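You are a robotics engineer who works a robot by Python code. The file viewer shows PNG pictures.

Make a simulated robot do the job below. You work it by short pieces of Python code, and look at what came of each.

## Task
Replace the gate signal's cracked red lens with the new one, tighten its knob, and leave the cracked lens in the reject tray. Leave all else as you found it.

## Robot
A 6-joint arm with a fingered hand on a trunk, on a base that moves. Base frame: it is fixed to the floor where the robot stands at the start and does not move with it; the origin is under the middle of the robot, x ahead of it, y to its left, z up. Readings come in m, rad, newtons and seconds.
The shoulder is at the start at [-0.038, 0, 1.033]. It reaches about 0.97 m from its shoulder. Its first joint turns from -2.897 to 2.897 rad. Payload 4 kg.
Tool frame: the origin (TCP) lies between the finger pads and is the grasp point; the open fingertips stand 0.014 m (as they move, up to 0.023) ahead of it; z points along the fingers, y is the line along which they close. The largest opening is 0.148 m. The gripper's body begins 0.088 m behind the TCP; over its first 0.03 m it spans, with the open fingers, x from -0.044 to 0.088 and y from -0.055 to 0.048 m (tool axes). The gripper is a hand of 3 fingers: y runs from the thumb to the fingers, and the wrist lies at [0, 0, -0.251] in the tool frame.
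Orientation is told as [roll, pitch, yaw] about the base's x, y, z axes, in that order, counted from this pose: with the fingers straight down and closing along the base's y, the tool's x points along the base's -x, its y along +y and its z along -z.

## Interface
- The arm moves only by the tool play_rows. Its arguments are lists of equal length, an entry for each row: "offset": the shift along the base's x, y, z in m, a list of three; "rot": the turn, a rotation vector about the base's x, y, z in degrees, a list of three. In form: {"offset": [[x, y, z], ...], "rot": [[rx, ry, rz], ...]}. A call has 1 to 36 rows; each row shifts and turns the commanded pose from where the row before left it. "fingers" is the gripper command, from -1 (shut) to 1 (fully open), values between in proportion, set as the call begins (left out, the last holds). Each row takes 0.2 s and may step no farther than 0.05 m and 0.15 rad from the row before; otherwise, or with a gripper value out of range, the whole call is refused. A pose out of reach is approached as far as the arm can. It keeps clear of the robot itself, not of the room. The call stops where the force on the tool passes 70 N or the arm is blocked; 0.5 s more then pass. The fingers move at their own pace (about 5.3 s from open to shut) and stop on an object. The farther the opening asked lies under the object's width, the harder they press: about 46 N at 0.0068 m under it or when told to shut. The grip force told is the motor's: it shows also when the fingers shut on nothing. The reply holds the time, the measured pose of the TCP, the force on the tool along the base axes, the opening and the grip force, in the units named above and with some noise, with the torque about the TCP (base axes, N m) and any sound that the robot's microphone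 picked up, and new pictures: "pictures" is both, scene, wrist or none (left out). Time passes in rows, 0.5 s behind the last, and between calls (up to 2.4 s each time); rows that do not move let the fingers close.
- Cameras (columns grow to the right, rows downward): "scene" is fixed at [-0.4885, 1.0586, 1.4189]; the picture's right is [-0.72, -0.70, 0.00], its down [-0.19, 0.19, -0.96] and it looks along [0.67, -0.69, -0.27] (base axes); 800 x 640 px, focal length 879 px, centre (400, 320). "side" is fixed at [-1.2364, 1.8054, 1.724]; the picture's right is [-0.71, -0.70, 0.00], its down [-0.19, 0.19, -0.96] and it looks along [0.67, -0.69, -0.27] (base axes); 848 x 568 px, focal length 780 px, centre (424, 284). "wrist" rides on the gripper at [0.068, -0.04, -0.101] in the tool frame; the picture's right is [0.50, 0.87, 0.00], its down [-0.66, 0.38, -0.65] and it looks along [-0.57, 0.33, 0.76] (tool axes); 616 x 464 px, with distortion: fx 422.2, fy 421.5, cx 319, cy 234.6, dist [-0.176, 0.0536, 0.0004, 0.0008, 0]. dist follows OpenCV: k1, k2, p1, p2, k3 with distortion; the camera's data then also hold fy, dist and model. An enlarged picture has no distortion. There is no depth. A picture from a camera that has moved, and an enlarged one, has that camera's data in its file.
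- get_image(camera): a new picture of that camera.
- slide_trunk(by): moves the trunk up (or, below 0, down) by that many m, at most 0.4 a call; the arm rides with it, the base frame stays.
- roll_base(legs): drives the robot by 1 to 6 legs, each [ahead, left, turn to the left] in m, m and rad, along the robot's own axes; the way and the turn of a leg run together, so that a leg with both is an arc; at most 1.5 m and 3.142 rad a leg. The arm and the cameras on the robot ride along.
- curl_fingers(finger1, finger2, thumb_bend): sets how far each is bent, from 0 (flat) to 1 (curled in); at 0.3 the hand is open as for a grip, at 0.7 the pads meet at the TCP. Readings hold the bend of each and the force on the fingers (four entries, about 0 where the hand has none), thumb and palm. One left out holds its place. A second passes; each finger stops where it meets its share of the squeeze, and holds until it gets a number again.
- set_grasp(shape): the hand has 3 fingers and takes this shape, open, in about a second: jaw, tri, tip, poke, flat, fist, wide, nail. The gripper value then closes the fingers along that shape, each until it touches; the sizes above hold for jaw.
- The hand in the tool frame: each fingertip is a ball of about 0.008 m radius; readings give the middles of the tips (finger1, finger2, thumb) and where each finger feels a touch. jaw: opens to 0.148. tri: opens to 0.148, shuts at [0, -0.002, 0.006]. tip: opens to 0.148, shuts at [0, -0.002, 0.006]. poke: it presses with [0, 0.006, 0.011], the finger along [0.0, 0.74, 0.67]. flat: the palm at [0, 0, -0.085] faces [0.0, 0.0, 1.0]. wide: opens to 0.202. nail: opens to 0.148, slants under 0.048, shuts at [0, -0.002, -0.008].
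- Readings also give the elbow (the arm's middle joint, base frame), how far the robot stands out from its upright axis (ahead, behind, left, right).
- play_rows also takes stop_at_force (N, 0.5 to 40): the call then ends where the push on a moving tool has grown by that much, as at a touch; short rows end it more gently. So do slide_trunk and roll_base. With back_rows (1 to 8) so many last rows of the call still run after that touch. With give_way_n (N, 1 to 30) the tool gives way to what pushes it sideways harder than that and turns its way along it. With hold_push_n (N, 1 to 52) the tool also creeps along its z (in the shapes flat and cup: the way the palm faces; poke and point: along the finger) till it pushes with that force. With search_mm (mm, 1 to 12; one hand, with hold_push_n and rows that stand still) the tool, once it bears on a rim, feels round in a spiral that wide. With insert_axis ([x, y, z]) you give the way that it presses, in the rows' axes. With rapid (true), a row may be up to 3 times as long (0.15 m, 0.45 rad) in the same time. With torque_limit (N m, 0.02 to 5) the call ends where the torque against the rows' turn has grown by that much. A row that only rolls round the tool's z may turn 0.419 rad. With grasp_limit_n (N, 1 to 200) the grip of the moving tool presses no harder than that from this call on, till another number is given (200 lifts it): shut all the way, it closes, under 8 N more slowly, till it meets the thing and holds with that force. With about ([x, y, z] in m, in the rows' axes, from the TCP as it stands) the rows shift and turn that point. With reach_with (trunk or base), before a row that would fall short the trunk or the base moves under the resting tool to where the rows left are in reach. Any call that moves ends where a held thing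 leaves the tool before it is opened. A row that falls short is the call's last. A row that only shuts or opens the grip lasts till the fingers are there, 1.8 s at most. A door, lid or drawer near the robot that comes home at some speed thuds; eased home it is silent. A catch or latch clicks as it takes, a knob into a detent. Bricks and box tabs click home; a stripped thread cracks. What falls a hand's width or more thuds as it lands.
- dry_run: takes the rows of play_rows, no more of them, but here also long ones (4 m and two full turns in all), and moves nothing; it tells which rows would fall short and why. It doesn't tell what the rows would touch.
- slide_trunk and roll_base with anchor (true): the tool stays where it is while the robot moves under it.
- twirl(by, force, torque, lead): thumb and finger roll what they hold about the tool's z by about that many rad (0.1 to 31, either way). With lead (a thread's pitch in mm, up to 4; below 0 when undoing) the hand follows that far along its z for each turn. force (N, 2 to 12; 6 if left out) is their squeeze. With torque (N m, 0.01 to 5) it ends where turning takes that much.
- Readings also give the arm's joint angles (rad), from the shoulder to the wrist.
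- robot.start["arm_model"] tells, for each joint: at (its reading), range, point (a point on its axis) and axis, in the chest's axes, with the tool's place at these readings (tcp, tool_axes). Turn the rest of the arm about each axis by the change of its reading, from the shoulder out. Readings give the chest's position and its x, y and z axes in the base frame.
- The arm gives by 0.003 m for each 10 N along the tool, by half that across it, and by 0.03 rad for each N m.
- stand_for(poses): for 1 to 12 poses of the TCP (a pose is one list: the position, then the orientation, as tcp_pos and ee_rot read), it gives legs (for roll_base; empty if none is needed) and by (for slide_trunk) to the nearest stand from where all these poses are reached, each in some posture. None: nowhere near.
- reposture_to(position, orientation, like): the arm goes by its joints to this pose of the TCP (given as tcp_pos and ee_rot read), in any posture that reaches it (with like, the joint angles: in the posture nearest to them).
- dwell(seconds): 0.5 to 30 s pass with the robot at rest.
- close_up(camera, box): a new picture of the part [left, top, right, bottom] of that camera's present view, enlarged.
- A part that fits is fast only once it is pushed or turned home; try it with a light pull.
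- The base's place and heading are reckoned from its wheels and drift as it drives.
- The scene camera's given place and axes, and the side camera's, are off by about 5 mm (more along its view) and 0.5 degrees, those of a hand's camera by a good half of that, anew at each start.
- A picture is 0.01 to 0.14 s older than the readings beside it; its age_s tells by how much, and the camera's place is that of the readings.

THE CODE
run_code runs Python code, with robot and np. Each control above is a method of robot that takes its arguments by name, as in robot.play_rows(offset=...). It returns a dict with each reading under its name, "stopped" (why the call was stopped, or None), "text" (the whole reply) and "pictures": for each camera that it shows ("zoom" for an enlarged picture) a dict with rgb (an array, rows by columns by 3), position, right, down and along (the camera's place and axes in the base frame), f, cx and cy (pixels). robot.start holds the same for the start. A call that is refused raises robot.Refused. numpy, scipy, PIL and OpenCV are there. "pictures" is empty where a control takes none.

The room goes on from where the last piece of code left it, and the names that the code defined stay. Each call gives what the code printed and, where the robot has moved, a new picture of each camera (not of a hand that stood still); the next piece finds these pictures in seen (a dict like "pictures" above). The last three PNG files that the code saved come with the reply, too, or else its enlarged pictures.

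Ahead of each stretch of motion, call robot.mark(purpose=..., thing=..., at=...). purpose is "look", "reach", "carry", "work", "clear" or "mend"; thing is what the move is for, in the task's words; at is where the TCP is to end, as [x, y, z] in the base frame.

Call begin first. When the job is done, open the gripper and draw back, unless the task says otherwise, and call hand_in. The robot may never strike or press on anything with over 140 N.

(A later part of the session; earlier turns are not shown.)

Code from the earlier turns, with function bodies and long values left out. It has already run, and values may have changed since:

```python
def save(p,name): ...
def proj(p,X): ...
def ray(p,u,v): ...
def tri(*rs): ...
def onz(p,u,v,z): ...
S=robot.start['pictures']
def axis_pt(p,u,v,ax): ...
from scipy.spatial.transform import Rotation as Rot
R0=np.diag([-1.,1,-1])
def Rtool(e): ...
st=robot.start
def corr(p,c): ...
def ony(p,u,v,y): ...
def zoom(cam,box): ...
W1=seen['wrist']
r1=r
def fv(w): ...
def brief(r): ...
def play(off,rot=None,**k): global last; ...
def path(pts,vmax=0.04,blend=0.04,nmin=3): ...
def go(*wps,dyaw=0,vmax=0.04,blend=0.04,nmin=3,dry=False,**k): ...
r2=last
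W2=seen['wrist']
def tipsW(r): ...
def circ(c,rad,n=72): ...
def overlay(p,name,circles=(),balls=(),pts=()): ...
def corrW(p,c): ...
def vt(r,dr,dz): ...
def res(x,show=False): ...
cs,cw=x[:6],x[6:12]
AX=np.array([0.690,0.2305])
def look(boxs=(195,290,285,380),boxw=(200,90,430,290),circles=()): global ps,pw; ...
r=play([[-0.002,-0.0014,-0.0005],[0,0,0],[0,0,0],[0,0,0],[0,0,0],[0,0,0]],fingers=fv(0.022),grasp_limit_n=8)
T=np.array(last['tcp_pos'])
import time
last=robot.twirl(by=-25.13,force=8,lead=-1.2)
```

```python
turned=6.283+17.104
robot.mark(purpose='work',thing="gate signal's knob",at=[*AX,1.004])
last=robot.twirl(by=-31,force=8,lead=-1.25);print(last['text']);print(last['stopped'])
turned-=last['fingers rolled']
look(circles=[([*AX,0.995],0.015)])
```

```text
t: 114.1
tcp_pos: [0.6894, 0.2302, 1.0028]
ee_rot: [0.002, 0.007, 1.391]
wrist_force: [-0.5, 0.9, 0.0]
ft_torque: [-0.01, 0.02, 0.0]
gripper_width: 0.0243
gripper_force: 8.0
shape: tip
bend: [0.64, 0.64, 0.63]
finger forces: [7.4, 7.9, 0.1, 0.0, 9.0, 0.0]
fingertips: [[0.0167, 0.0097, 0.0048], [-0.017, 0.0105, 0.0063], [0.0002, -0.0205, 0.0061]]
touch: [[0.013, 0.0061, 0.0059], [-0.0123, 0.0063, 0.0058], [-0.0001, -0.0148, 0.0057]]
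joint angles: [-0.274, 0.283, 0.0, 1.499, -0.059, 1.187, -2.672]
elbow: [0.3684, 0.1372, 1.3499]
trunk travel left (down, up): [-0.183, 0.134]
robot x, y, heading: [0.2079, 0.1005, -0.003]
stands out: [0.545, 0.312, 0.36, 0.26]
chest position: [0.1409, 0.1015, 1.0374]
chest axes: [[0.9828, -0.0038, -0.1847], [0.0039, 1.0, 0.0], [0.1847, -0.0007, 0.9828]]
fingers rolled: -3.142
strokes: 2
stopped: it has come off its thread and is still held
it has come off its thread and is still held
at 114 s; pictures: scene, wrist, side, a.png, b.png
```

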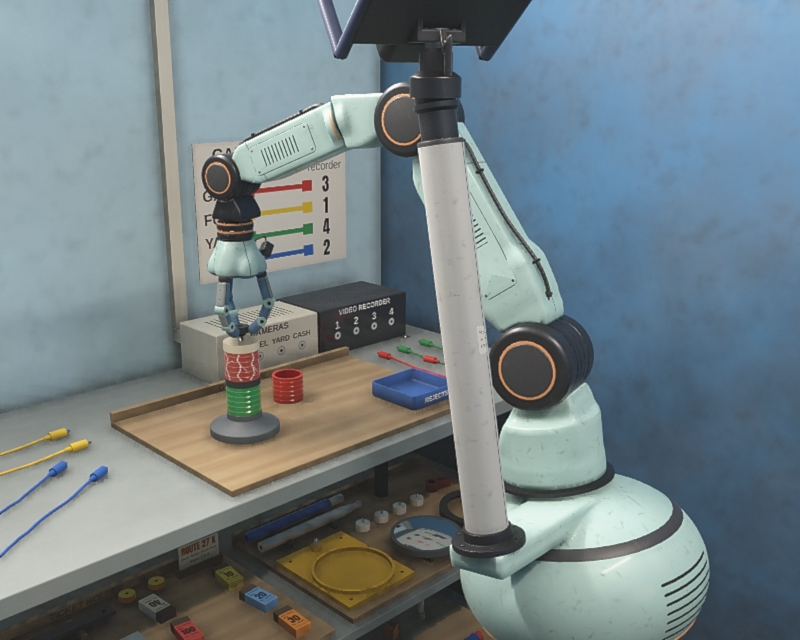

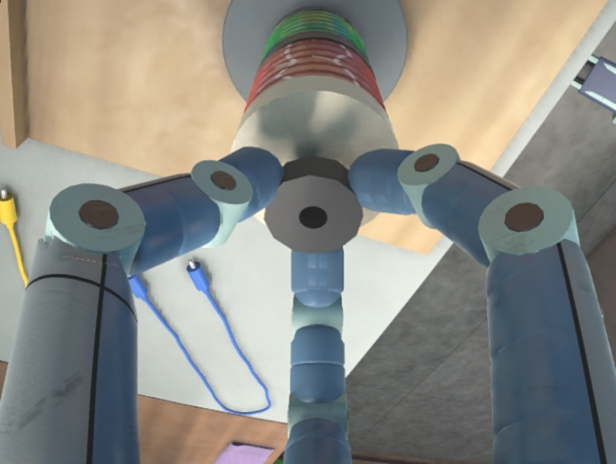

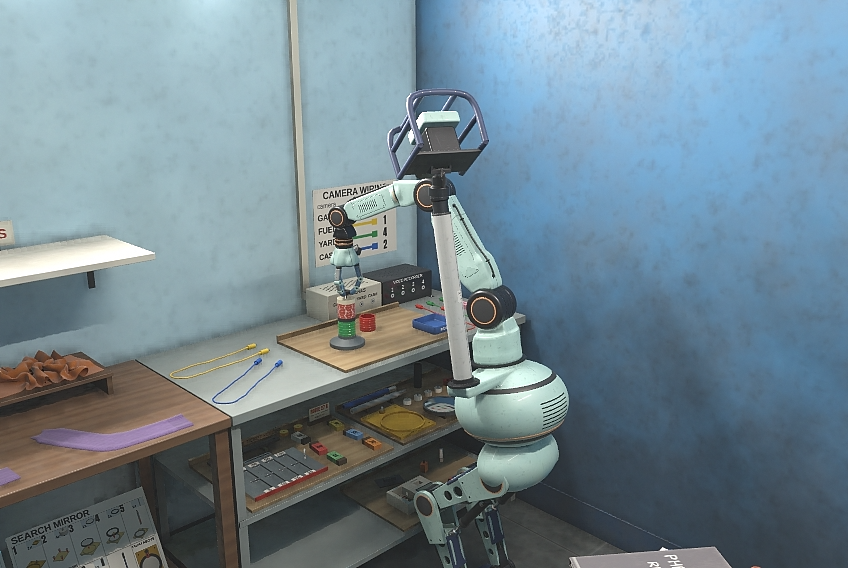

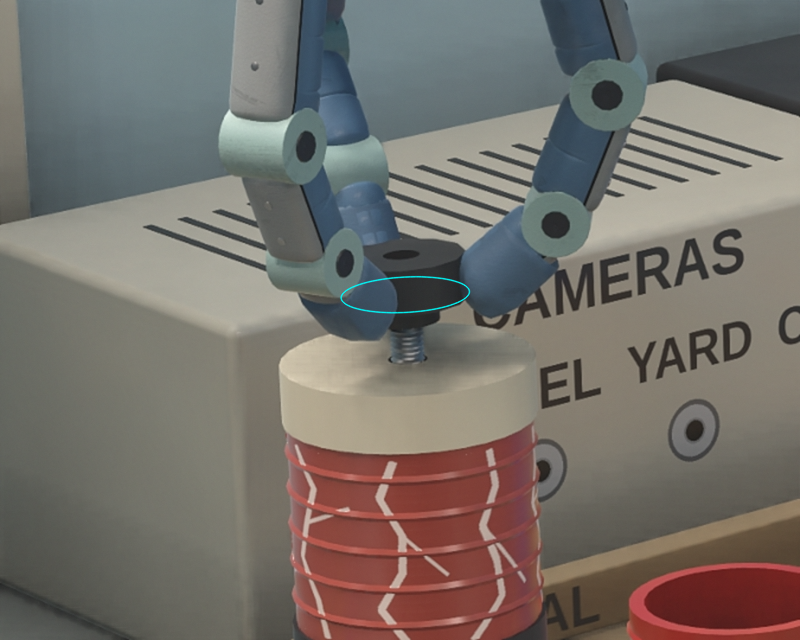

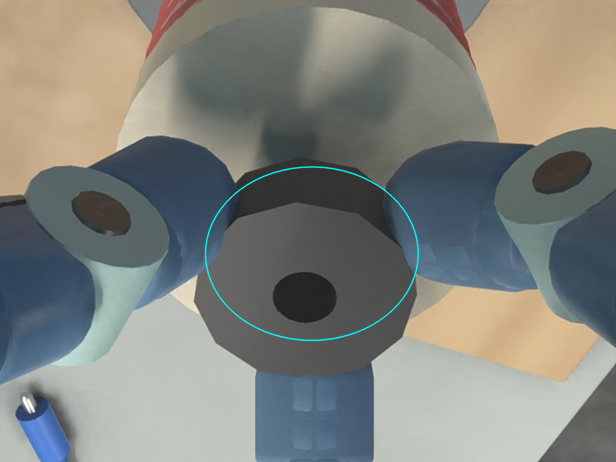

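```python
g=robot.get_image(camera='wrist');print(g['text'])
p0=S['wrist'];Rt0=Rtool(st['ee_rot'])
def camtool(p,r):
    Rt=Rtool(r['ee_rot']);return Rt.T@(p['position']-np.array(r['tcp_pos'])),Rt.T@np.c_[p['right'],p['down'],p['along']]
print(camtool(p0,st)[0],camtool(W1,r1)[0],camtool(W2,r2)[0])
ct,cR=camtool(p0,st)
def now():
    p=robot.get_image(camera='wrist')['pictures']['wrist']
    Rt=np.c_[p['right'],p['down'],p['along']]@np.linalg.inv(cR)
    return p['position']-Rt@ct,Rot.from_matrix(Rt@R0).as_euler('xyz')
T,E=now();print(T,E)
print('knob top',tri(ray(ps,402,255),ray(pw,305,298)))
def go(*wps,yaw=None,vmax=0.04,blend=0.04,nmin=3,dry=False,start=None,still=0,**k):
    T,E=now()
    if start is not None: T=np.array(start)
    dyaw=0 if yaw is None else yaw-E[2]
    nmin=max(nmin,int(np.ceil(abs(dyaw)*1.5/0.145)))
    off,du=path([T,*wps],vmax,blend,nmin)
    rot=np.outer(du,[0,0,np.degrees(dyaw)])
    off=np.r_[off,np.zeros((still,3))];rot=np.r_[rot,np.zeros((still,3))]
    if dry: return robot.dry_run(offset=off.tolist(),rot=rot.tolist())
    return play(off,rot,**k)
KP=np.array([0.565,0.165]);CP=np.array([0.63,0.07])
wp=[[T[0],T[1],1.05],[*KP,1.04],[*KP,0.838]]
print(go(*wp,yaw=1.0,blend=0.06,dry=True)['text'])
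```

```text
taken
[ 0.0682 -0.0387 -0.1018] [ 0.0692 -0.0378 -0.1021] [ 0.0684 -0.0391 -0.1022]
[0.6908 0.2302 1.0042] [0.0012 0.0027 1.3932]
knob top (array([0.6909, 0.2302, 1.0045]), [0.0001531470598668243, 0.00015314705986663036])
every row is in reach
fingertips at the last pose, as now bent (base frame): [[0.546, 0.156, 0.834], [0.564, 0.184, 0.832], [0.58, 0.154, 0.832]]
at 114 s; pictures: scene, wrist, side
```

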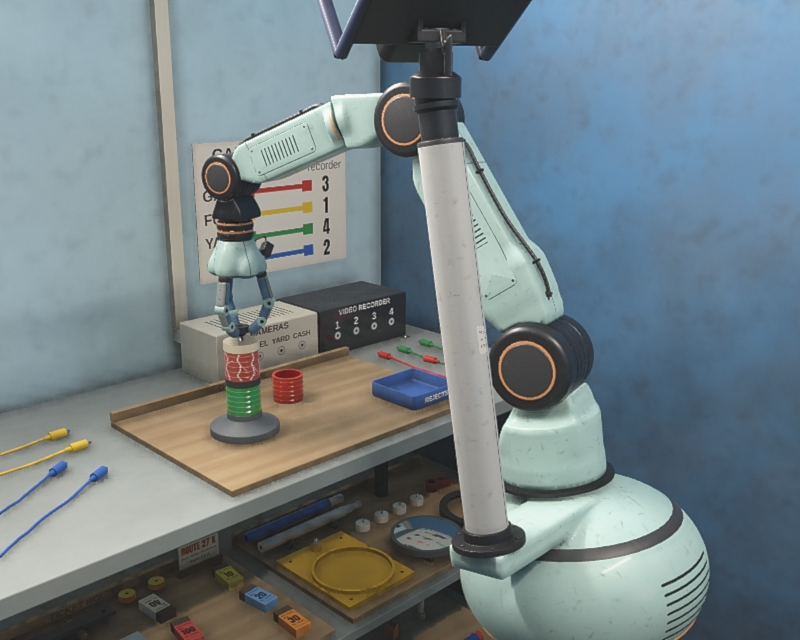

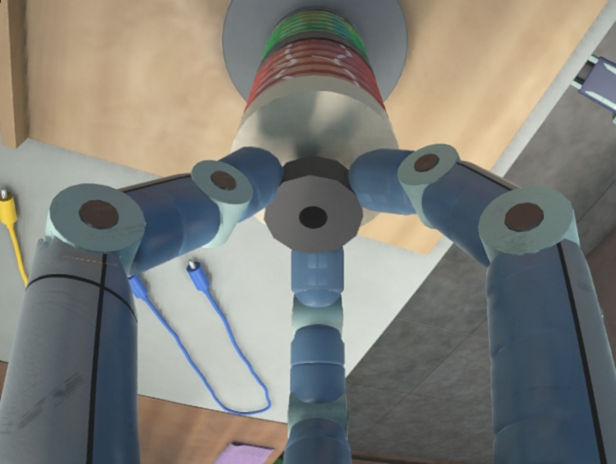

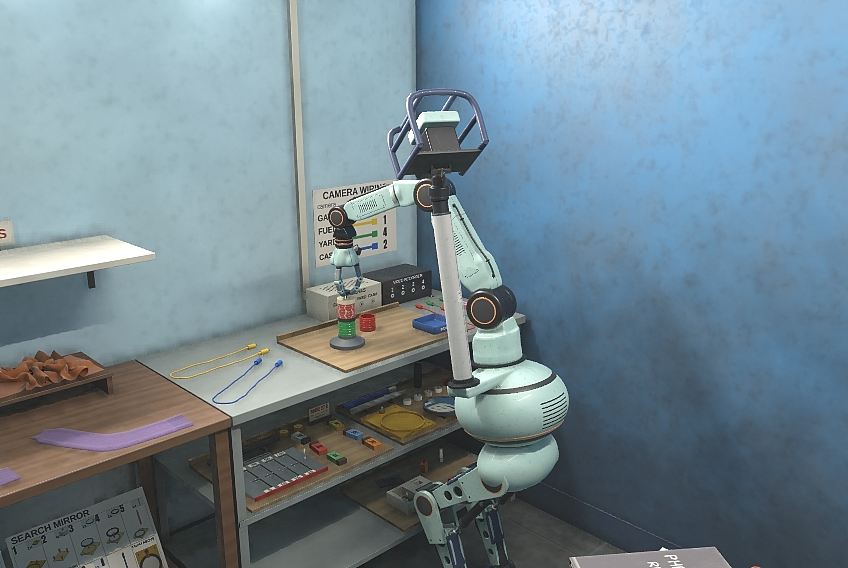

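```python
ct=np.mean([camtool(p0,st)[0],camtool(W1,r1)[0],camtool(W2,r2)[0]],axis=0)
robot.mark(purpose='carry',thing="gate signal's knob",at=[*KP,0.828])
r=go(*wp,yaw=1.0,blend=0.06);brief(r)
r=play([[0,0,-0.002]]*7,stop_at_force=2.5);print(r['text'])
def boxat(X,h=45):
    u,v=proj(corr(S['scene'],cs),X)[0];return (u-h,v-h,u+h,v+h)
look(boxs=boxat([*KP,0.84]));print(now())
```

```text
{'stopped': None, 't': 117.3, 'tcp_pos': [0.5614, 0.1637, 0.8374], 'ee_rot': [0.005, 0.009, 1.0], 'wrist_force': [0.0, 0.9, 0.1], 'ft_torque': [0.03, 0.02, 0.0], 'gripper_width': 0.0242, 'gripper_force': 8.3, 'finger forces': [6.7, 6.5, 0.0, 0.1, 8.9, 0.0], 'fingertips': [[0.0167, 0.0107, 0.0067], [-0.017, 0.0105, 0.0063], [0.0002, -0.0211, 0.0061]], 'joint angles': [-0.173, 0.225, 0.0, 2.175, -0.065, 0.569, -2.349]}
t: 119.3
tcp_pos: [0.5631, 0.1646, 0.8287]
ee_rot: [0.003, 0.009, 1.0]
wrist_force: [-0.4, 0.5, 1.4]
ft_torque: [-0.01, -0.01, 0.03]
gripper_width: 0.0243
gripper_force: 7.9
shape: tip
bend: [0.64, 0.64, 0.63]
finger forces: [7.1, 7.1, 0.0, 0.0, 9.5, 0.0]
fingertips: [[0.0154, 0.0102, 0.0044], [-0.0158, 0.009, 0.006], [0.0002, -0.0211, 0.0061]]
touch: [[0.0123, 0.0054, 0.0058], [-0.0127, 0.0061, 0.0057], [0.0002, -0.0157, 0.0054]]
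joint angles: [-0.173, 0.246, 0.0, 2.18, -0.068, 0.543, -2.346]
elbow: [0.3611, 0.1227, 1.358]
joints allow a turn about the tool's z of: [5.236, -0.698]
trunk travel left (down, up): [-0.183, 0.134]
robot x, y, heading: [0.2079, 0.1005, -0.003]
stands out: [0.412, 0.312, 0.36, 0.26]
chest position: [0.1408, 0.1015, 1.0374]
chest axes: [[0.9828, -0.0038, -0.1846], [0.0039, 1.0, 0.0], [0.1846, -0.0007, 0.9828]]
stopped in row 7: the force on the tool changed by as much as was asked; the commanded pose now lies on the row's line, as far along as the tool got
(array([0.5638, 0.1637, 0.8268]), array([0.0022, 0.005 , 1.0017]))
at 119 s; pictures: scene, wrist, side, a.png, b.png
```

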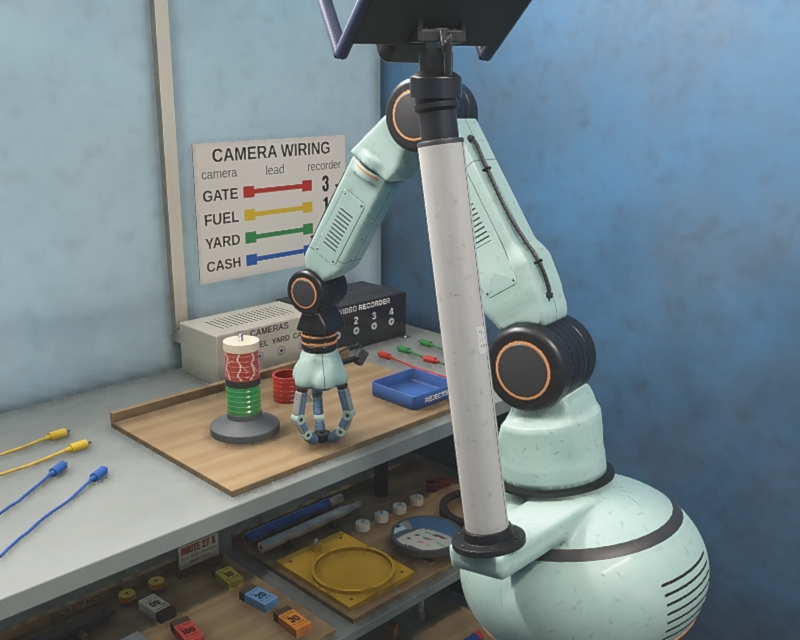

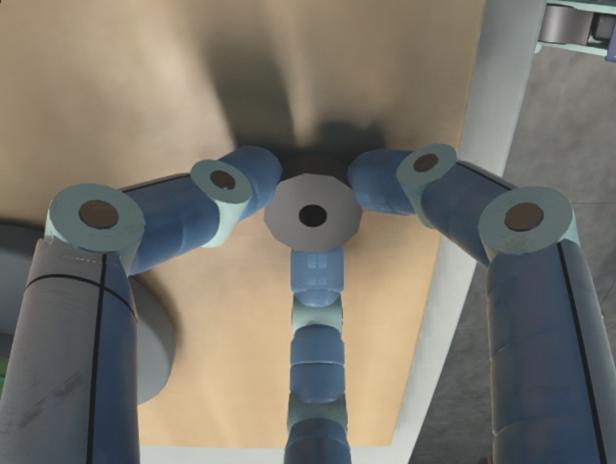

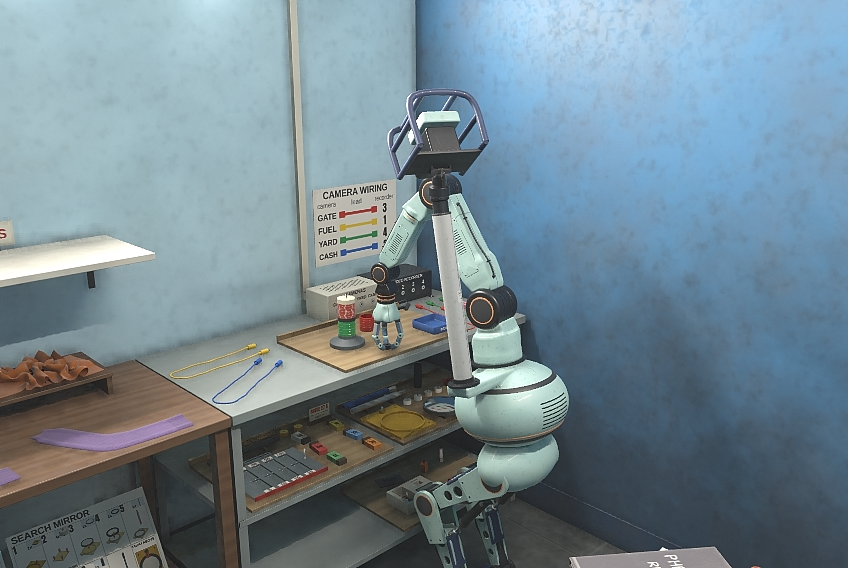

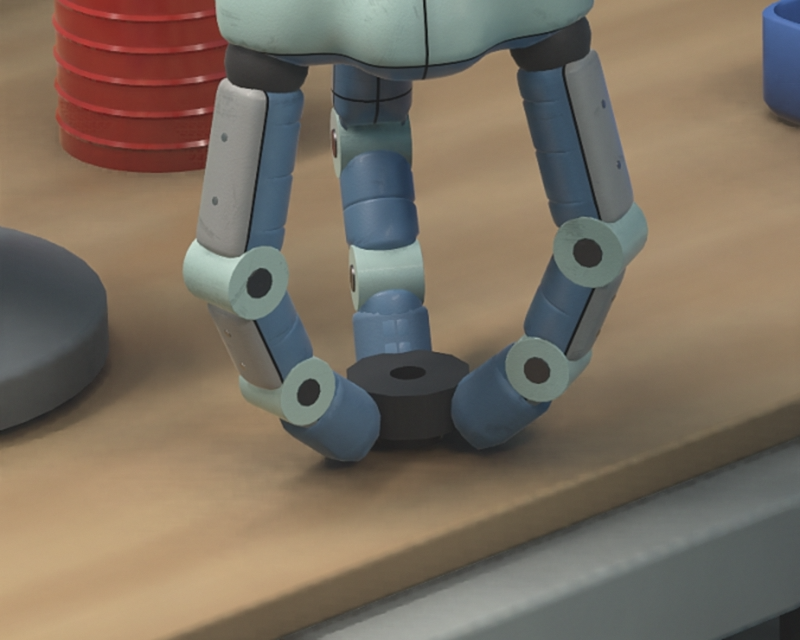

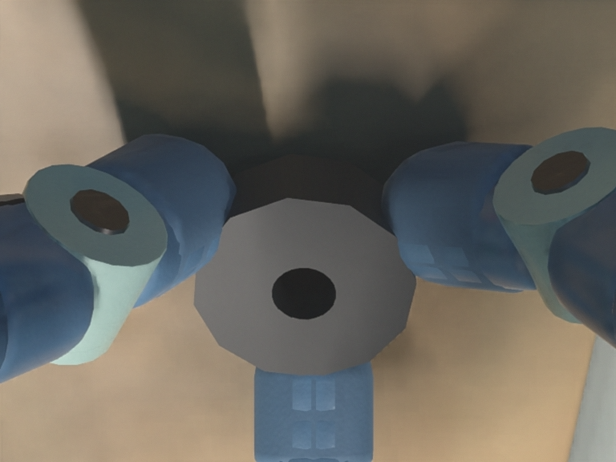

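```python
KT=(np.array(last['tcp_pos'])+now()[0])/2;print(KT)
robot.mark(purpose='clear',thing="gate signal's knob",at=KT.tolist())
r=play([[0,0,0]],fingers=fv(0.052));brief(r)
robot.mark(purpose='reach',thing="gate signal's cap",at=[*AX,1.012])
r=go([*KT[:2],1.05],[*AX,1.06],[*AX,1.012],blend=0.05,fingers=fv(0.088));brief(r)
look(circles=[([*AX,0.979],0.03),([*AX,0.9945],0.004)]);print(now())
```

```text
[0.5635 0.1642 0.8277]
{'stopped': None, 't': 120.4, 'tcp_pos': [0.5632, 0.1646, 0.8283], 'ee_rot': [0.003, 0.009, 1.0], 'wrist_force': [-0.6, -0.2, -0.3], 'ft_torque': [0.01, 0.02, 0.01], 'gripper_width': 0.0528, 'gripper_force': 0.1, 'finger forces': [0.0, 0.0, 0.0, 0.0, 0.0, 0.0], 'fingertips': [[0.0287, 0.0163, 0.0056], [-0.0301, 0.0178, 0.0064], [0.0002, -0.0333, 0.0064]], 'joint angles': [-0.173, 0.248, 0.0, 2.18, -0.068, 0.541, -2.346]}
{'stopped': None, 't': 123.7, 'tcp_pos': [0.6895, 0.2322, 1.0144], 'ee_rot': [0.005, 0.009, 1.0], 'wrist_force': [0.2, 0.0, -0.9], 'ft_torque': [-0.04, 0.0, -0.01], 'gripper_width': 0.0877, 'gripper_force': 0.1, 'finger forces': [0.0, 0.0, 0.0, 0.1, 0.0, 0.0], 'fingertips': [[0.045, 0.0262, 0.0057], [-0.045, 0.0255, 0.0057], [0.0007, -0.0517, 0.0059]], 'joint angles': [-0.279, 0.281, 0.0, 1.47, -0.056, 1.222, -2.281]}
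(array([0.6908, 0.2316, 1.0158]), array([0.0051, 0.005 , 1.001 ]))
at 124 s; pictures: scene, wrist, side, a.png, b.png
```

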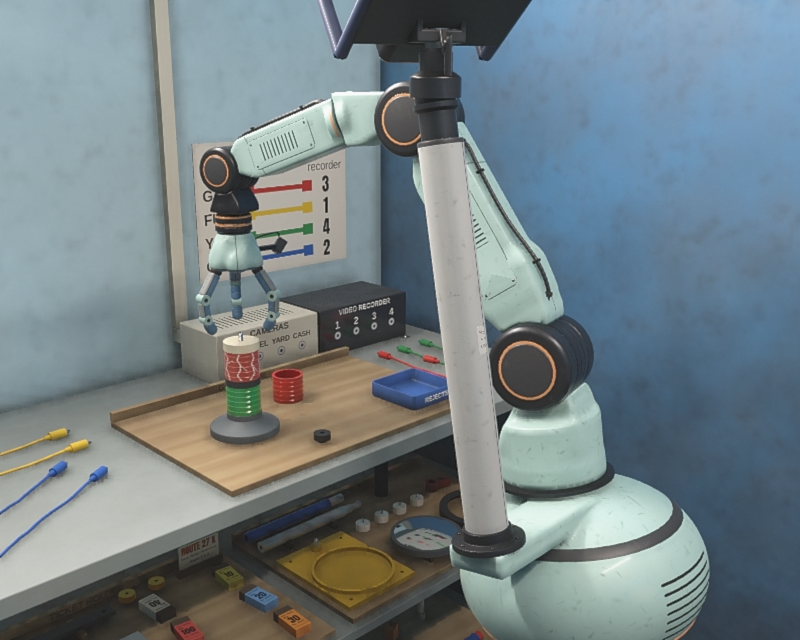

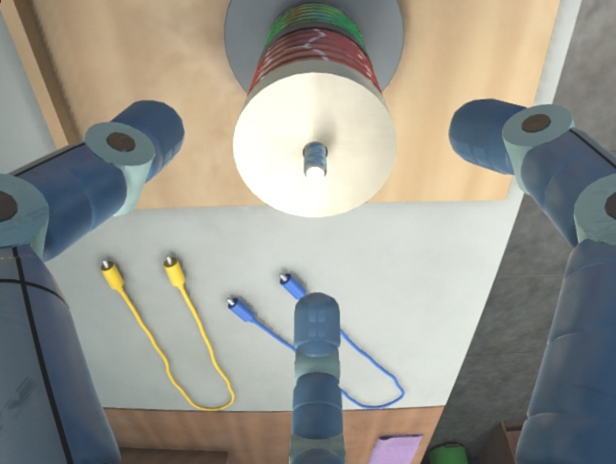

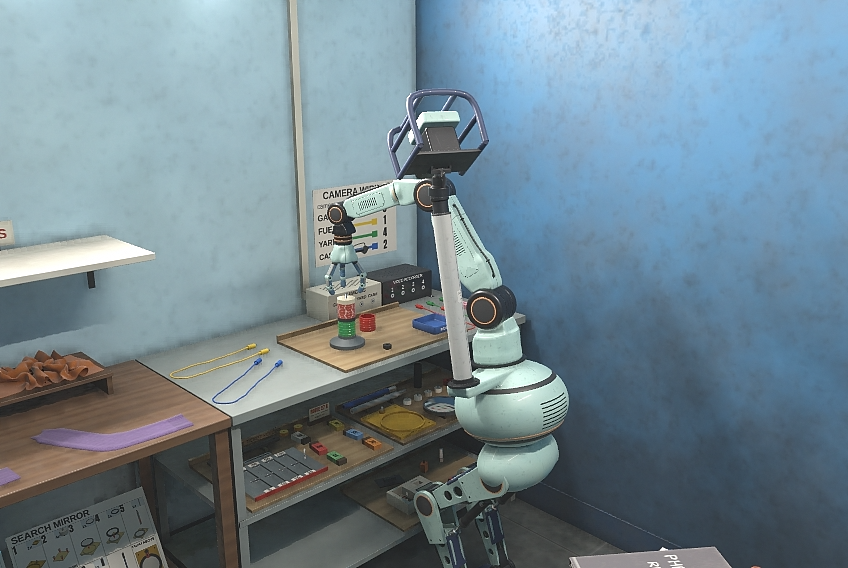

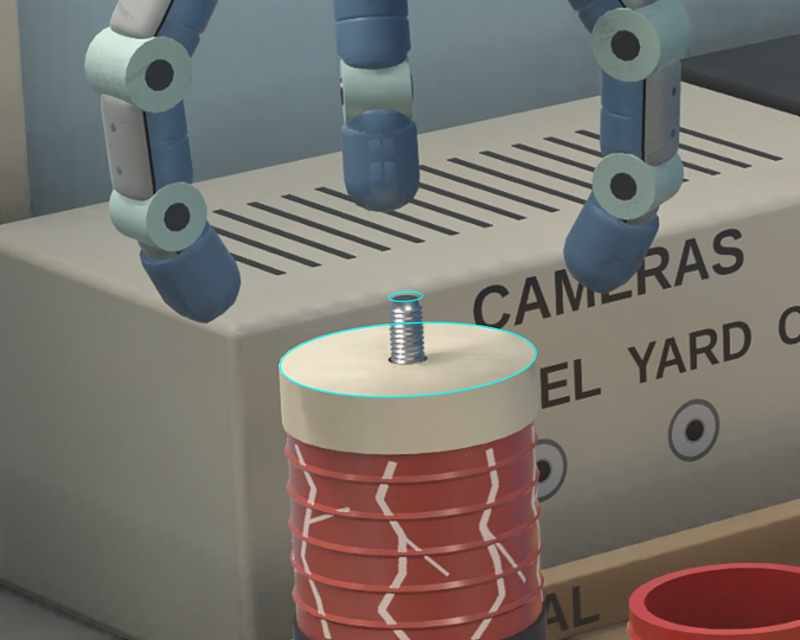

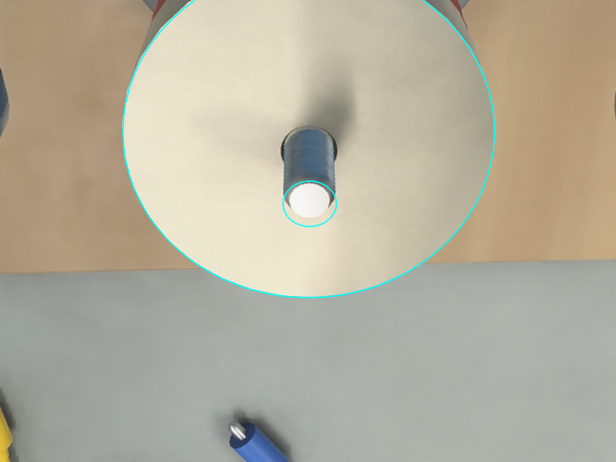

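```python
now1=now
print([now1() for _ in range(3)])
def now(n=5):
    L=[now1() for _ in range(n)];return np.mean([l[0] for l in L],axis=0),np.mean([l[1] for l in L],axis=0)
def go(*wps,yaw=None,tilt=(0,0),vmax=0.04,blend=0.04,nmin=3,dry=False,start=None,still=0,**k):
    T,E=now()
    if start is not None: T=np.array(start)
    dyaw=0 if yaw is None else yaw-E[2]
    nmin=max(nmin,int(np.ceil(abs(dyaw)*1.5/0.145)))
    off,du=path([T,*wps],vmax,blend,nmin)
    rot=np.outer(du,np.degrees([tilt[0],tilt[1],dyaw]))
    off=np.r_[off,np.zeros((still,3))];rot=np.r_[rot,np.zeros((still,3))]
    if dry: return robot.dry_run(offset=off.tolist(),rot=rot.tolist())
    return play(off,rot,**k)
print(now())
robot.mark(purpose='reach',thing="gate signal's cap",at=[*AX,0.979])
r=go([*AX,0.979],start=(np.array(last['tcp_pos'])+now()[0])/2,vmax=0.015,tilt=(-0.004,-0.007));brief(r);print(now())
look(circles=[([*AX,0.979],0.03)],boxw=(160,90,470,330))
```

```text
[(array([0.6908, 0.2316, 1.0158]), array([0.0051, 0.005 , 1.001 ])), (array([0.6908, 0.2316, 1.0158]), array([0.0051, 0.005 , 1.001 ])), (array([0.6908, 0.2316, 1.0158]), array([0.0051, 0.005 , 1.001 ]))]
(array([0.6908, 0.2316, 1.0158]), array([0.0051, 0.005 , 1.001 ]))
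{'stopped': None, 't': 124.9, 'tcp_pos': [0.6898, 0.2299, 0.9784], 'ee_rot': [-0.004, 0.01, 1.0], 'wrist_force': [0.1, -0.5, 0.3], 'ft_torque': [0.01, 0.01, -0.02], 'gripper_width': 0.0877, 'gripper_force': 0.1, 'finger forces': [0.0, 0.1, 0.0, 0.0, 0.1, 0.0], 'fingertips': [[0.045, 0.0262, 0.0057], [-0.045, 0.0255, 0.0057], [0.0007, -0.0517, 0.0059]], 'joint angles': [-0.276, 0.305, 0.0, 1.539, -0.066, 1.124, -2.274]}
(array([0.6902, 0.2309, 0.9779]), array([-0.0029,  0.0065,  1.0039]))
at 125 s; pictures: scene, wrist, side, a.png, b.png
```

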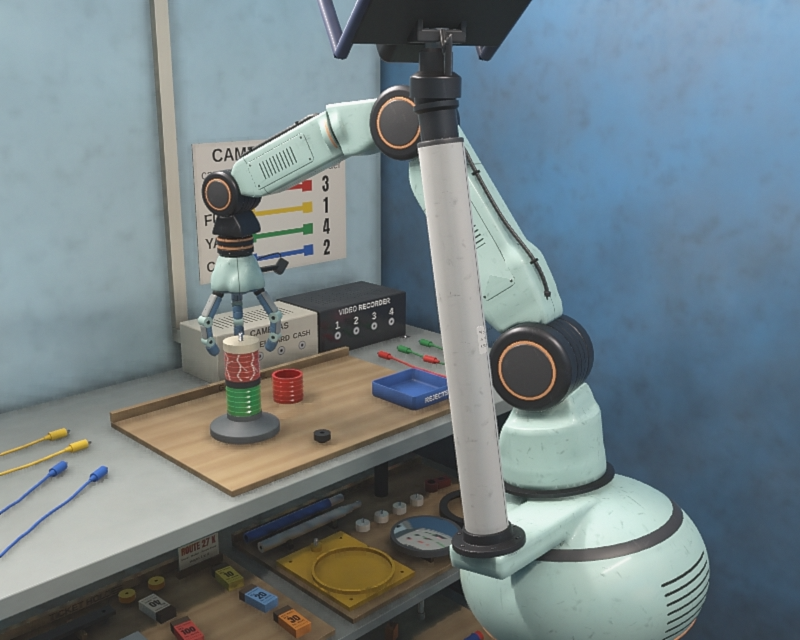

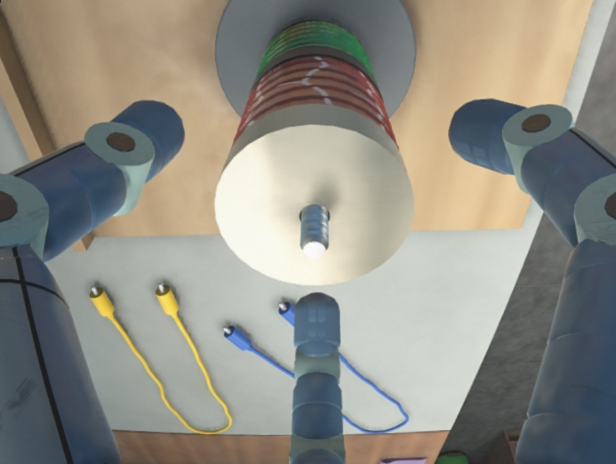

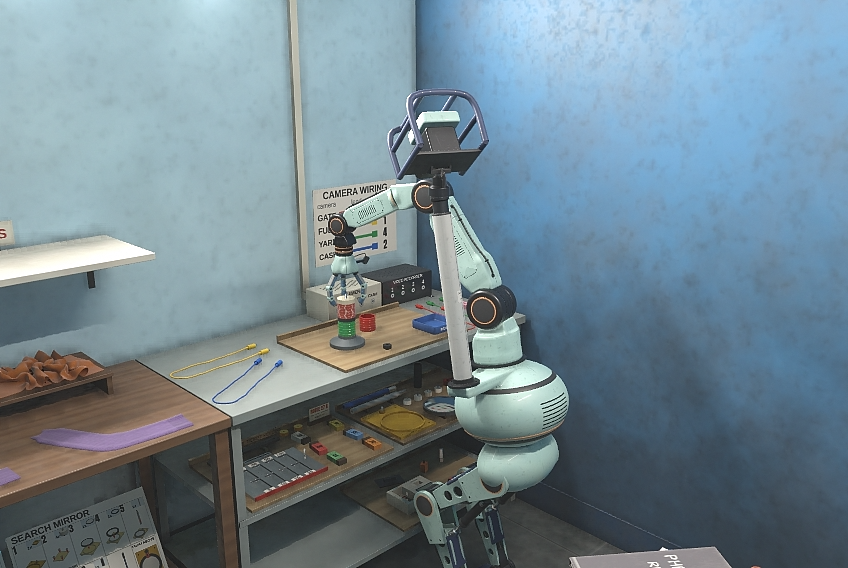

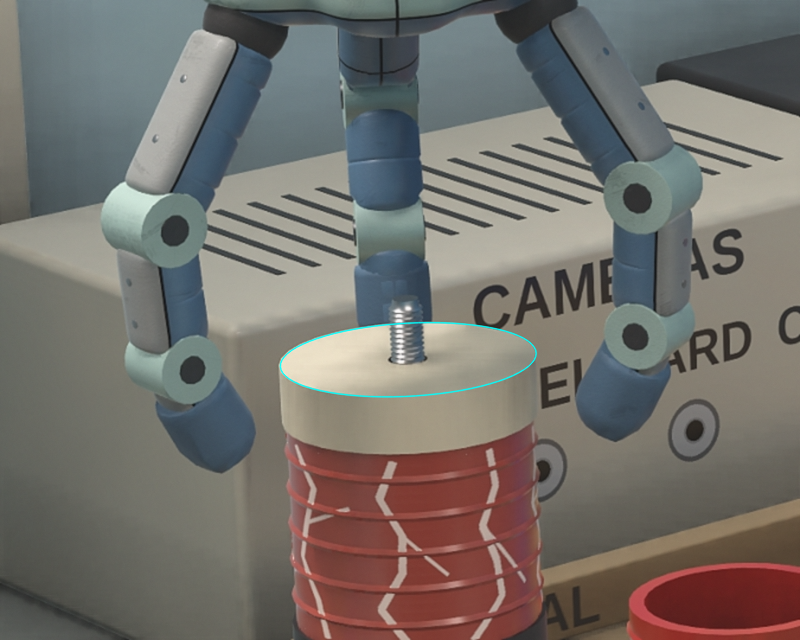

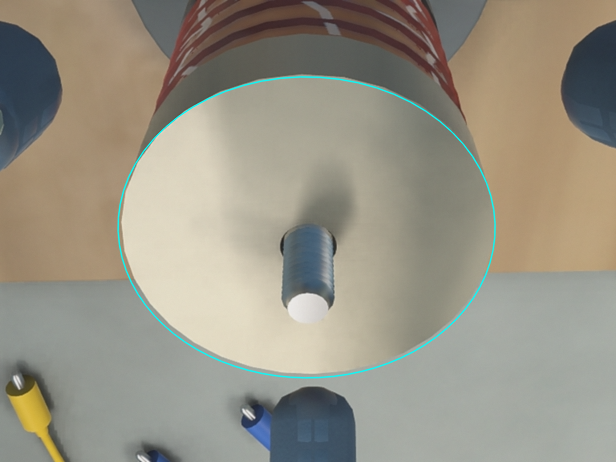

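```python
now=now1
def here(): return (np.array(last['tcp_pos'])+now()[0])/2
r=play([[0,0,0]],fingers=fv(0.045),grasp_limit_n=10);print(r['text'])
if min(r['finger forces'][i] for i in (0,1,4))>1.5:
    capgrip=(last,now(),corrW(zoom('wrist',(160,90,470,330)),cw))
    robot.mark(purpose='carry',thing="gate signal's cap",at=[*AX,1.025])
    off,_=path([[0,0,0],[0,0,0.046]],vmax=0.008)
    r=play(off,stop_at_force=8);print(r['text'])
look(circles=[([*AX,0.965],0.03)],boxw=(160,90,470,330))
```

```text
t: 126.2
tcp_pos: [0.6898, 0.2299, 0.9784]
ee_rot: [-0.004, 0.01, 1.0]
wrist_force: [0.6, 0.0, -0.6]
mean force: [0.03, -0.13, -0.21]
ft_torque: [0.02, -0.03, 0.0]
gripper_width: 0.057
gripper_force: 9.7
shape: tip
bend: [0.55, 0.56, 0.55]
finger forces: [7.4, 7.6, 0.1, 0.0, 7.2, 0.0]
fingertips: [[0.0313, 0.0168, 0.0052], [-0.03, 0.0175, 0.0047], [0.0, -0.0348, 0.0053]]
touch: [[0.026, 0.0153, 0.0049], [-0.0246, 0.0148, 0.0045], [0.0006, -0.0305, 0.0049]]
joint angles: [-0.276, 0.305, 0.0, 1.541, -0.066, 1.124, -2.274]
elbow: [0.3757, 0.1433, 1.3471]
joints allow a turn about the tool's z of: [5.236, -0.698]
trunk travel left (down, up): [-0.183, 0.134]
robot x, y, heading: [0.2079, 0.1005, -0.003]
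stands out: [0.547, 0.312, 0.36, 0.26]
chest position: [0.141, 0.1015, 1.0374]
chest axes: [[0.9828, -0.0038, -0.1847], [0.0039, 1.0, 0.0], [0.1847, -0.0007, 0.9828]]
t: 128.7
tcp_pos: [0.6884, 0.2297, 1.0237]
ee_rot: [-0.004, 0.01, 1.0]
wrist_force: [-0.2, 0.3, -0.6]
ft_torque: [-0.04, 0.01, 0.02]
gripper_width: 0.0565
gripper_force: 10.0
shape: tip
bend: [0.55, 0.56, 0.55]
finger forces: [7.6, 7.8, 0.0, 0.0, 7.0, 0.0]
fingertips: [[0.0313, 0.0168, 0.0052], [-0.03, 0.0175, 0.0047], [0.0, -0.0348, 0.0053]]
touch: [[0.0261, 0.015, 0.0052], [-0.0248, 0.0157, 0.0046], [-0.0003, -0.0289, 0.0055]]
joint angles: [-0.281, 0.269, 0.0, 1.459, -0.065, 1.239, -2.276]
elbow: [0.3627, 0.1362, 1.3547]
joints allow a turn about the tool's z of: [5.236, -0.698]
trunk travel left (down, up): [-0.183, 0.134]
robot x, y, heading: [0.2079, 0.1005, -0.003]
stands out: [0.548, 0.312, 0.36, 0.26]
chest position: [0.1409, 0.1016, 1.0374]
chest axes: [[0.9828, -0.0038, -0.1847], [0.0039, 1.0, -0.0001], [0.1847, -0.0007, 0.9828]]
at 129 s; pictures: scene, wrist, side, a.png, b.png
```

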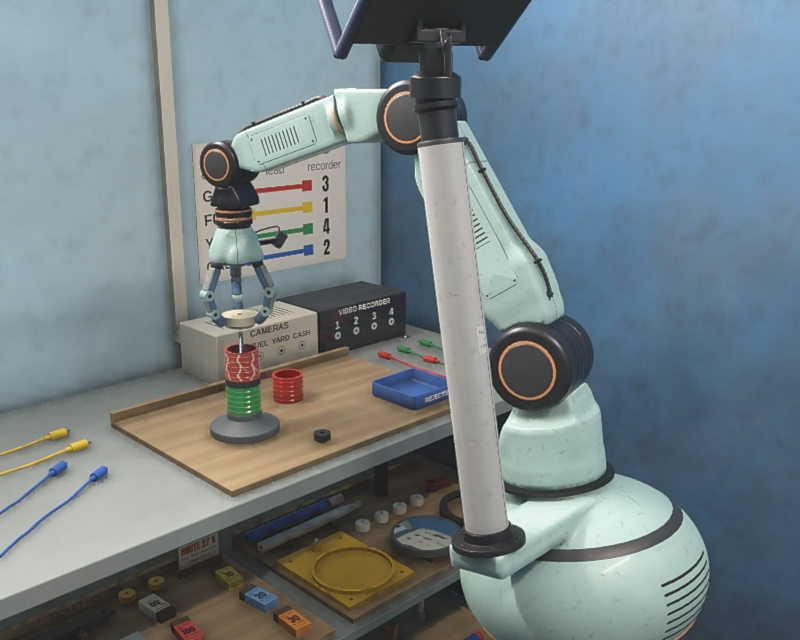

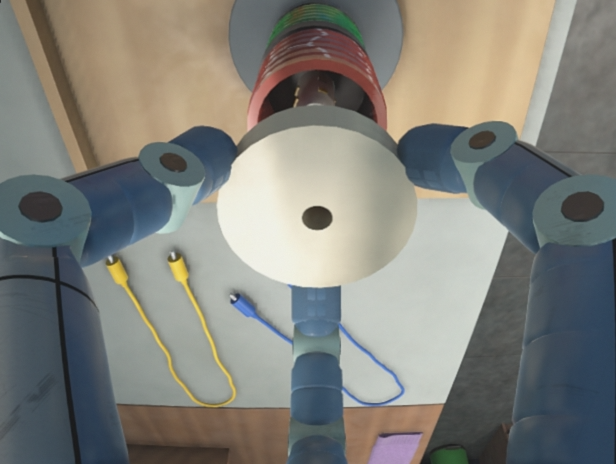

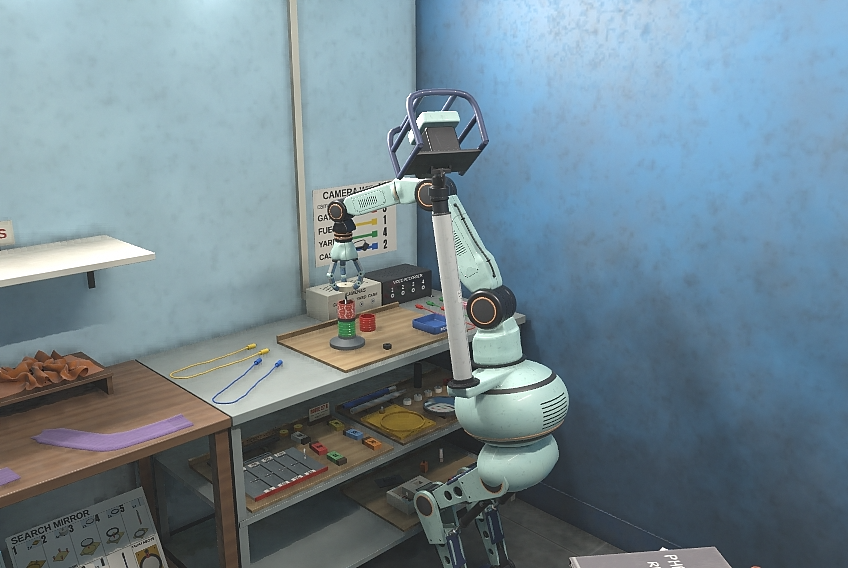

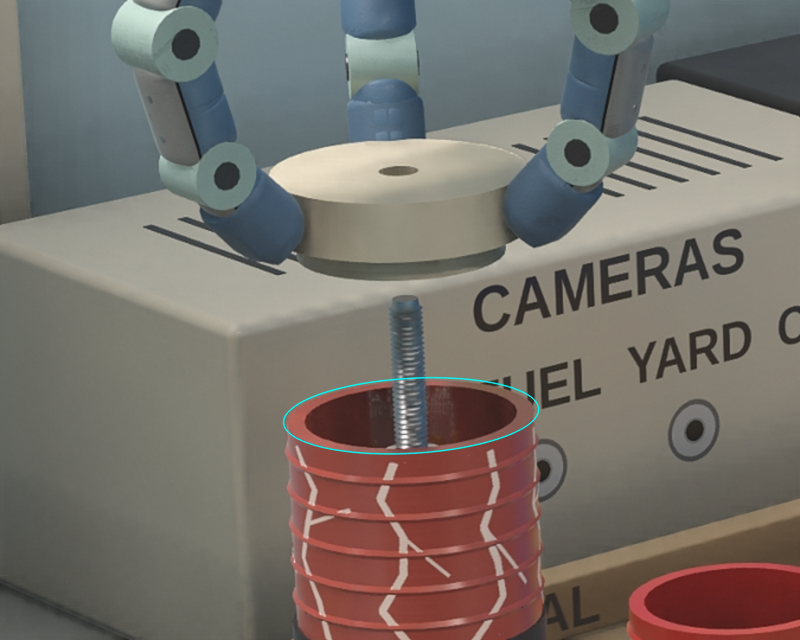

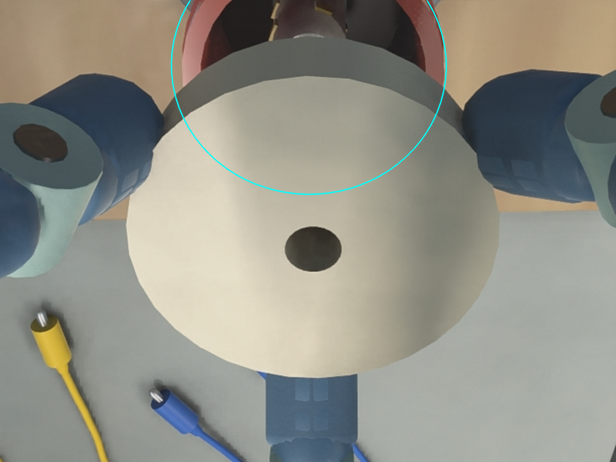

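```python
print('cap hole',tri(ray(ps,398,171),ray(pw,313,249)),here())
robot.mark(purpose='carry',thing="gate signal's cap",at=[*CP,0.832])
r=go([*CP,1.04],[*CP,0.843],blend=0.05,start=here());brief(r)
r=play([[0,0,-0.002]]*9,stop_at_force=2.5);brief(r)
look(boxs=boxat([*CP,0.84]),boxw=(160,90,470,330));print(now())
```

```text
cap hole (array([0.6894, 0.2308, 1.0254]), [0.0002138782207409951, 0.0002138782207410464]) [0.6895 0.2306 1.0238]
{'stopped': None, 't': 131.8, 'tcp_pos': [0.6281, 0.0686, 0.8425], 'ee_rot': [-0.004, 0.01, 1.0], 'wrist_force': [-0.7, 0.3, -0.7], 'ft_torque': [0.0, -0.02, 0.01], 'gripper_width': 0.0564, 'gripper_force': 9.6, 'finger forces': [7.7, 7.4, 0.1, 0.0, 6.8, 0.0], 'fingertips': [[0.0313, 0.0168, 0.0052], [-0.0294, 0.018, 0.0047], [0.0, -0.0348, 0.0053]], 'joint angles': [0.063, 0.325, 0.0, 1.962, 0.002, 0.674, -2.637]}
{'stopped': "stopped in row 8: the force on the tool changed by as much as was asked; the commanded pose now lies on the row's line, as far along as the tool got", 't': 133.8, 'tcp_pos': [0.6303, 0.0693, 0.8323], 'ee_rot': [-0.004, 0.01, 1.0], 'wrist_force': [0.2, -0.4, -0.5], 'ft_torque': [0.02, 0.0, 0.0], 'gripper_width': 0.0569, 'gripper_force': 10.3, 'finger forces': [8.0, 7.8, 0.1, 0.0, 7.3, 0.0], 'fingertips': [[0.0305, 0.018, 0.0052], [-0.0294, 0.018, 0.0047], [0.0, -0.0348, 0.0053]], 'joint angles': [0.063, 0.344, 0.0, 1.97, 0.0, 0.644, -2.637]}
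(array([0.6306, 0.069 , 0.832 ]), array([-0.0029,  0.0091,  1.0018]))
at 134 s; pictures: scene, wrist, side, a.png, b.png
```

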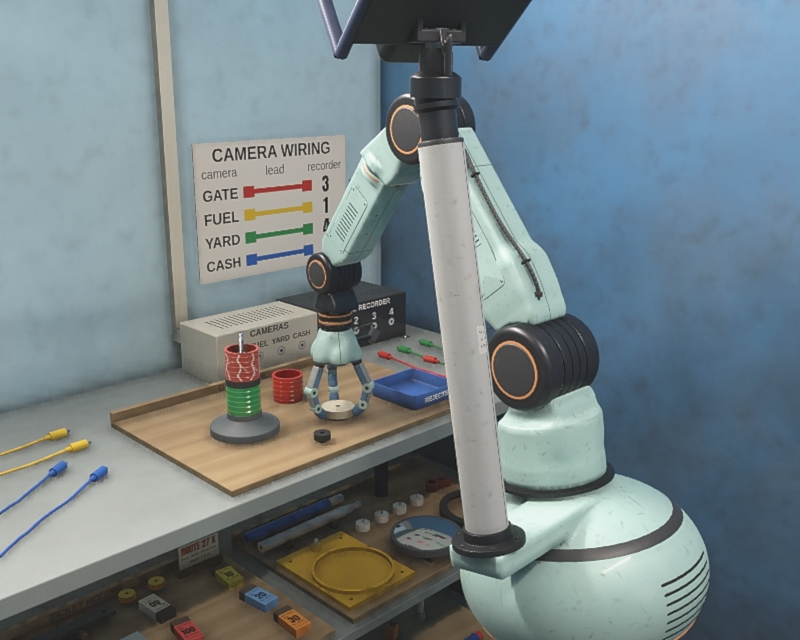

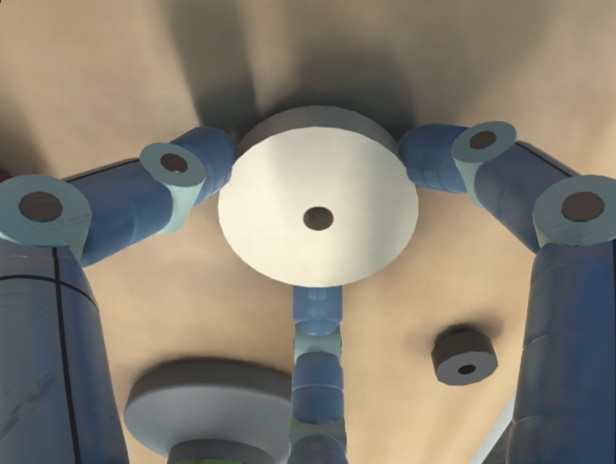

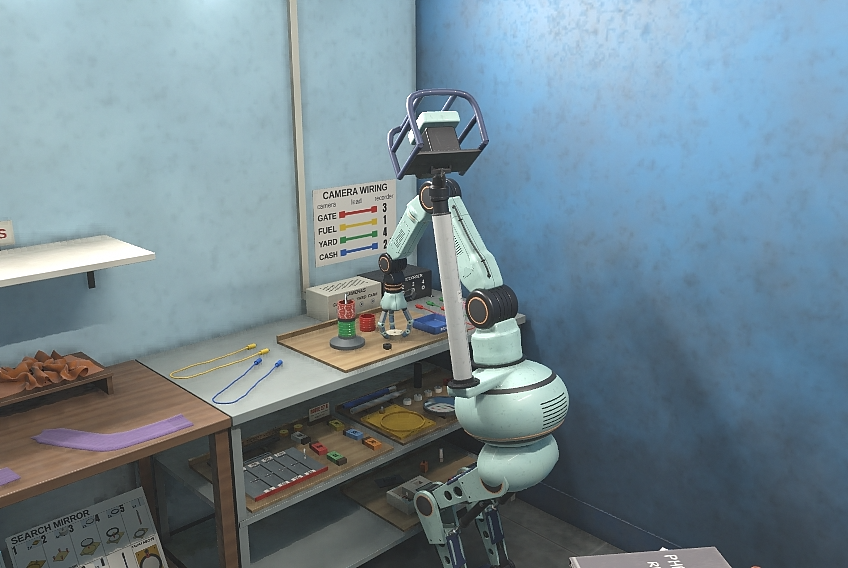

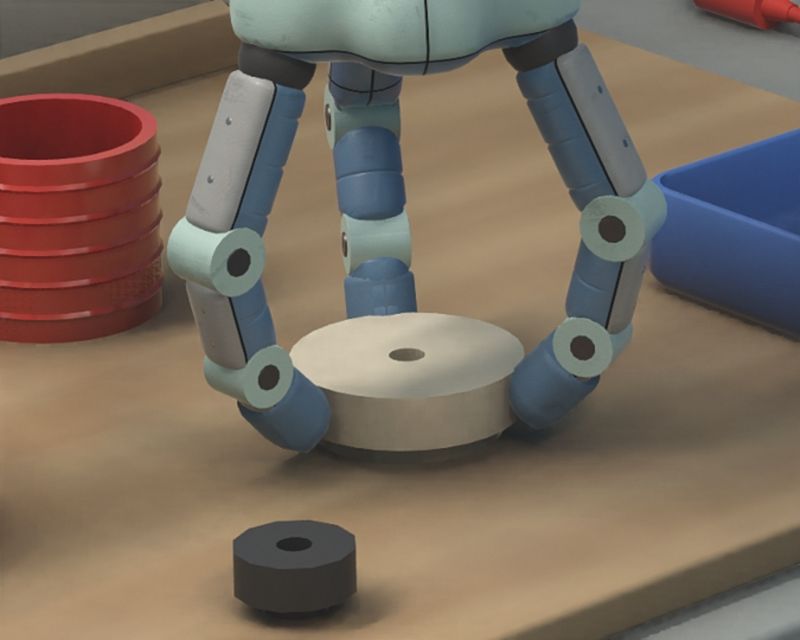

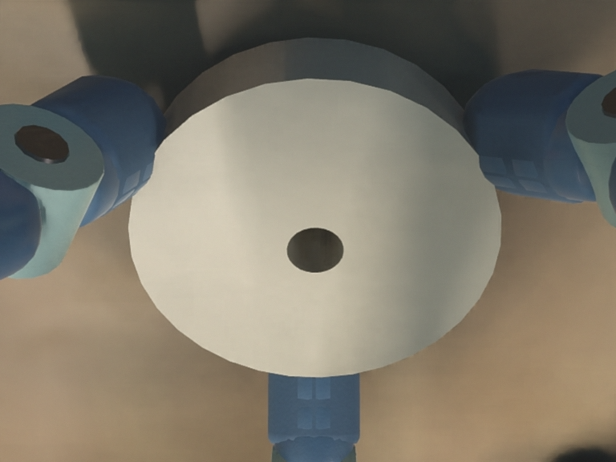

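```python
CT=here();print(CT,'cap hole',tri(ray(ps,407,354),ray(pw,315,250)),'knob',tri(ray(ps,294,544),ray(corrW(seen['wrist'],cw),467,369)))
robot.mark(purpose='clear',thing="gate signal's cap",at=CT.tolist())
r=play([[0,0,0]],fingers=fv(0.086));brief(r)
robot.mark(purpose='reach',thing="cracked red lens",at=[*AX,0.949])
r=go([*CT[:2],1.05],[*AX,1.06],[*AX,0.949],blend=0.05,start=here());brief(r)
look(boxs=(190,305,290,405),circles=[([*AX,0.965],0.029)],boxw=(160,90,470,330));print(now())
```

```text
[0.6305 0.0692 0.8322] cap hole (array([0.6289, 0.0691, 0.8322]), [0.00027755075273133267, 0.0002775507527314016]) knob (array([0.5641, 0.1641, 0.8281]), [0.00033407036906326216, 0.000334070369063188])
{'stopped': None, 't': 135.0, 'tcp_pos': [0.6294, 0.0686, 0.8322], 'ee_rot': [-0.004, 0.01, 1.0], 'wrist_force': [0.1, 0.5, -0.5], 'ft_torque': [0.01, 0.01, -0.01], 'gripper_width': 0.0844, 'gripper_force': 0.0, 'finger forces': [0.1, 0.1, 0.0, 0.0, 0.0, 0.0], 'fingertips': [[0.0442, 0.0248, 0.0059], [-0.044, 0.0251, 0.0063], [0.0005, -0.051, 0.0055]], 'joint angles': [0.065, 0.346, 0.0, 1.969, 0.002, 0.644, -2.641]}
{'stopped': None, 't': 139.0, 'tcp_pos': [0.689, 0.2314, 0.9497], 'ee_rot': [-0.008, 0.008, 1.0], 'wrist_force': [1.2, 1.0, -0.6], 'ft_torque': [0.01, -0.04, -0.02], 'gripper_width': 0.085, 'gripper_force': 0.1, 'finger forces': [0.0, 0.1, 0.0, 0.1, 0.1, 0.1], 'fingertips': [[0.0442, 0.0248, 0.0059], [-0.044, 0.0251, 0.0063], [0.0005, -0.051, 0.0055]], 'joint angles': [-0.276, 0.333, 0.0, 1.585, -0.07, 1.047, -2.267]}
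(array([0.6887, 0.2321, 0.9497]), array([-0.0046,  0.0036,  1.0029]))
at 139 s; pictures: scene, wrist, side, a.png, b.png
```

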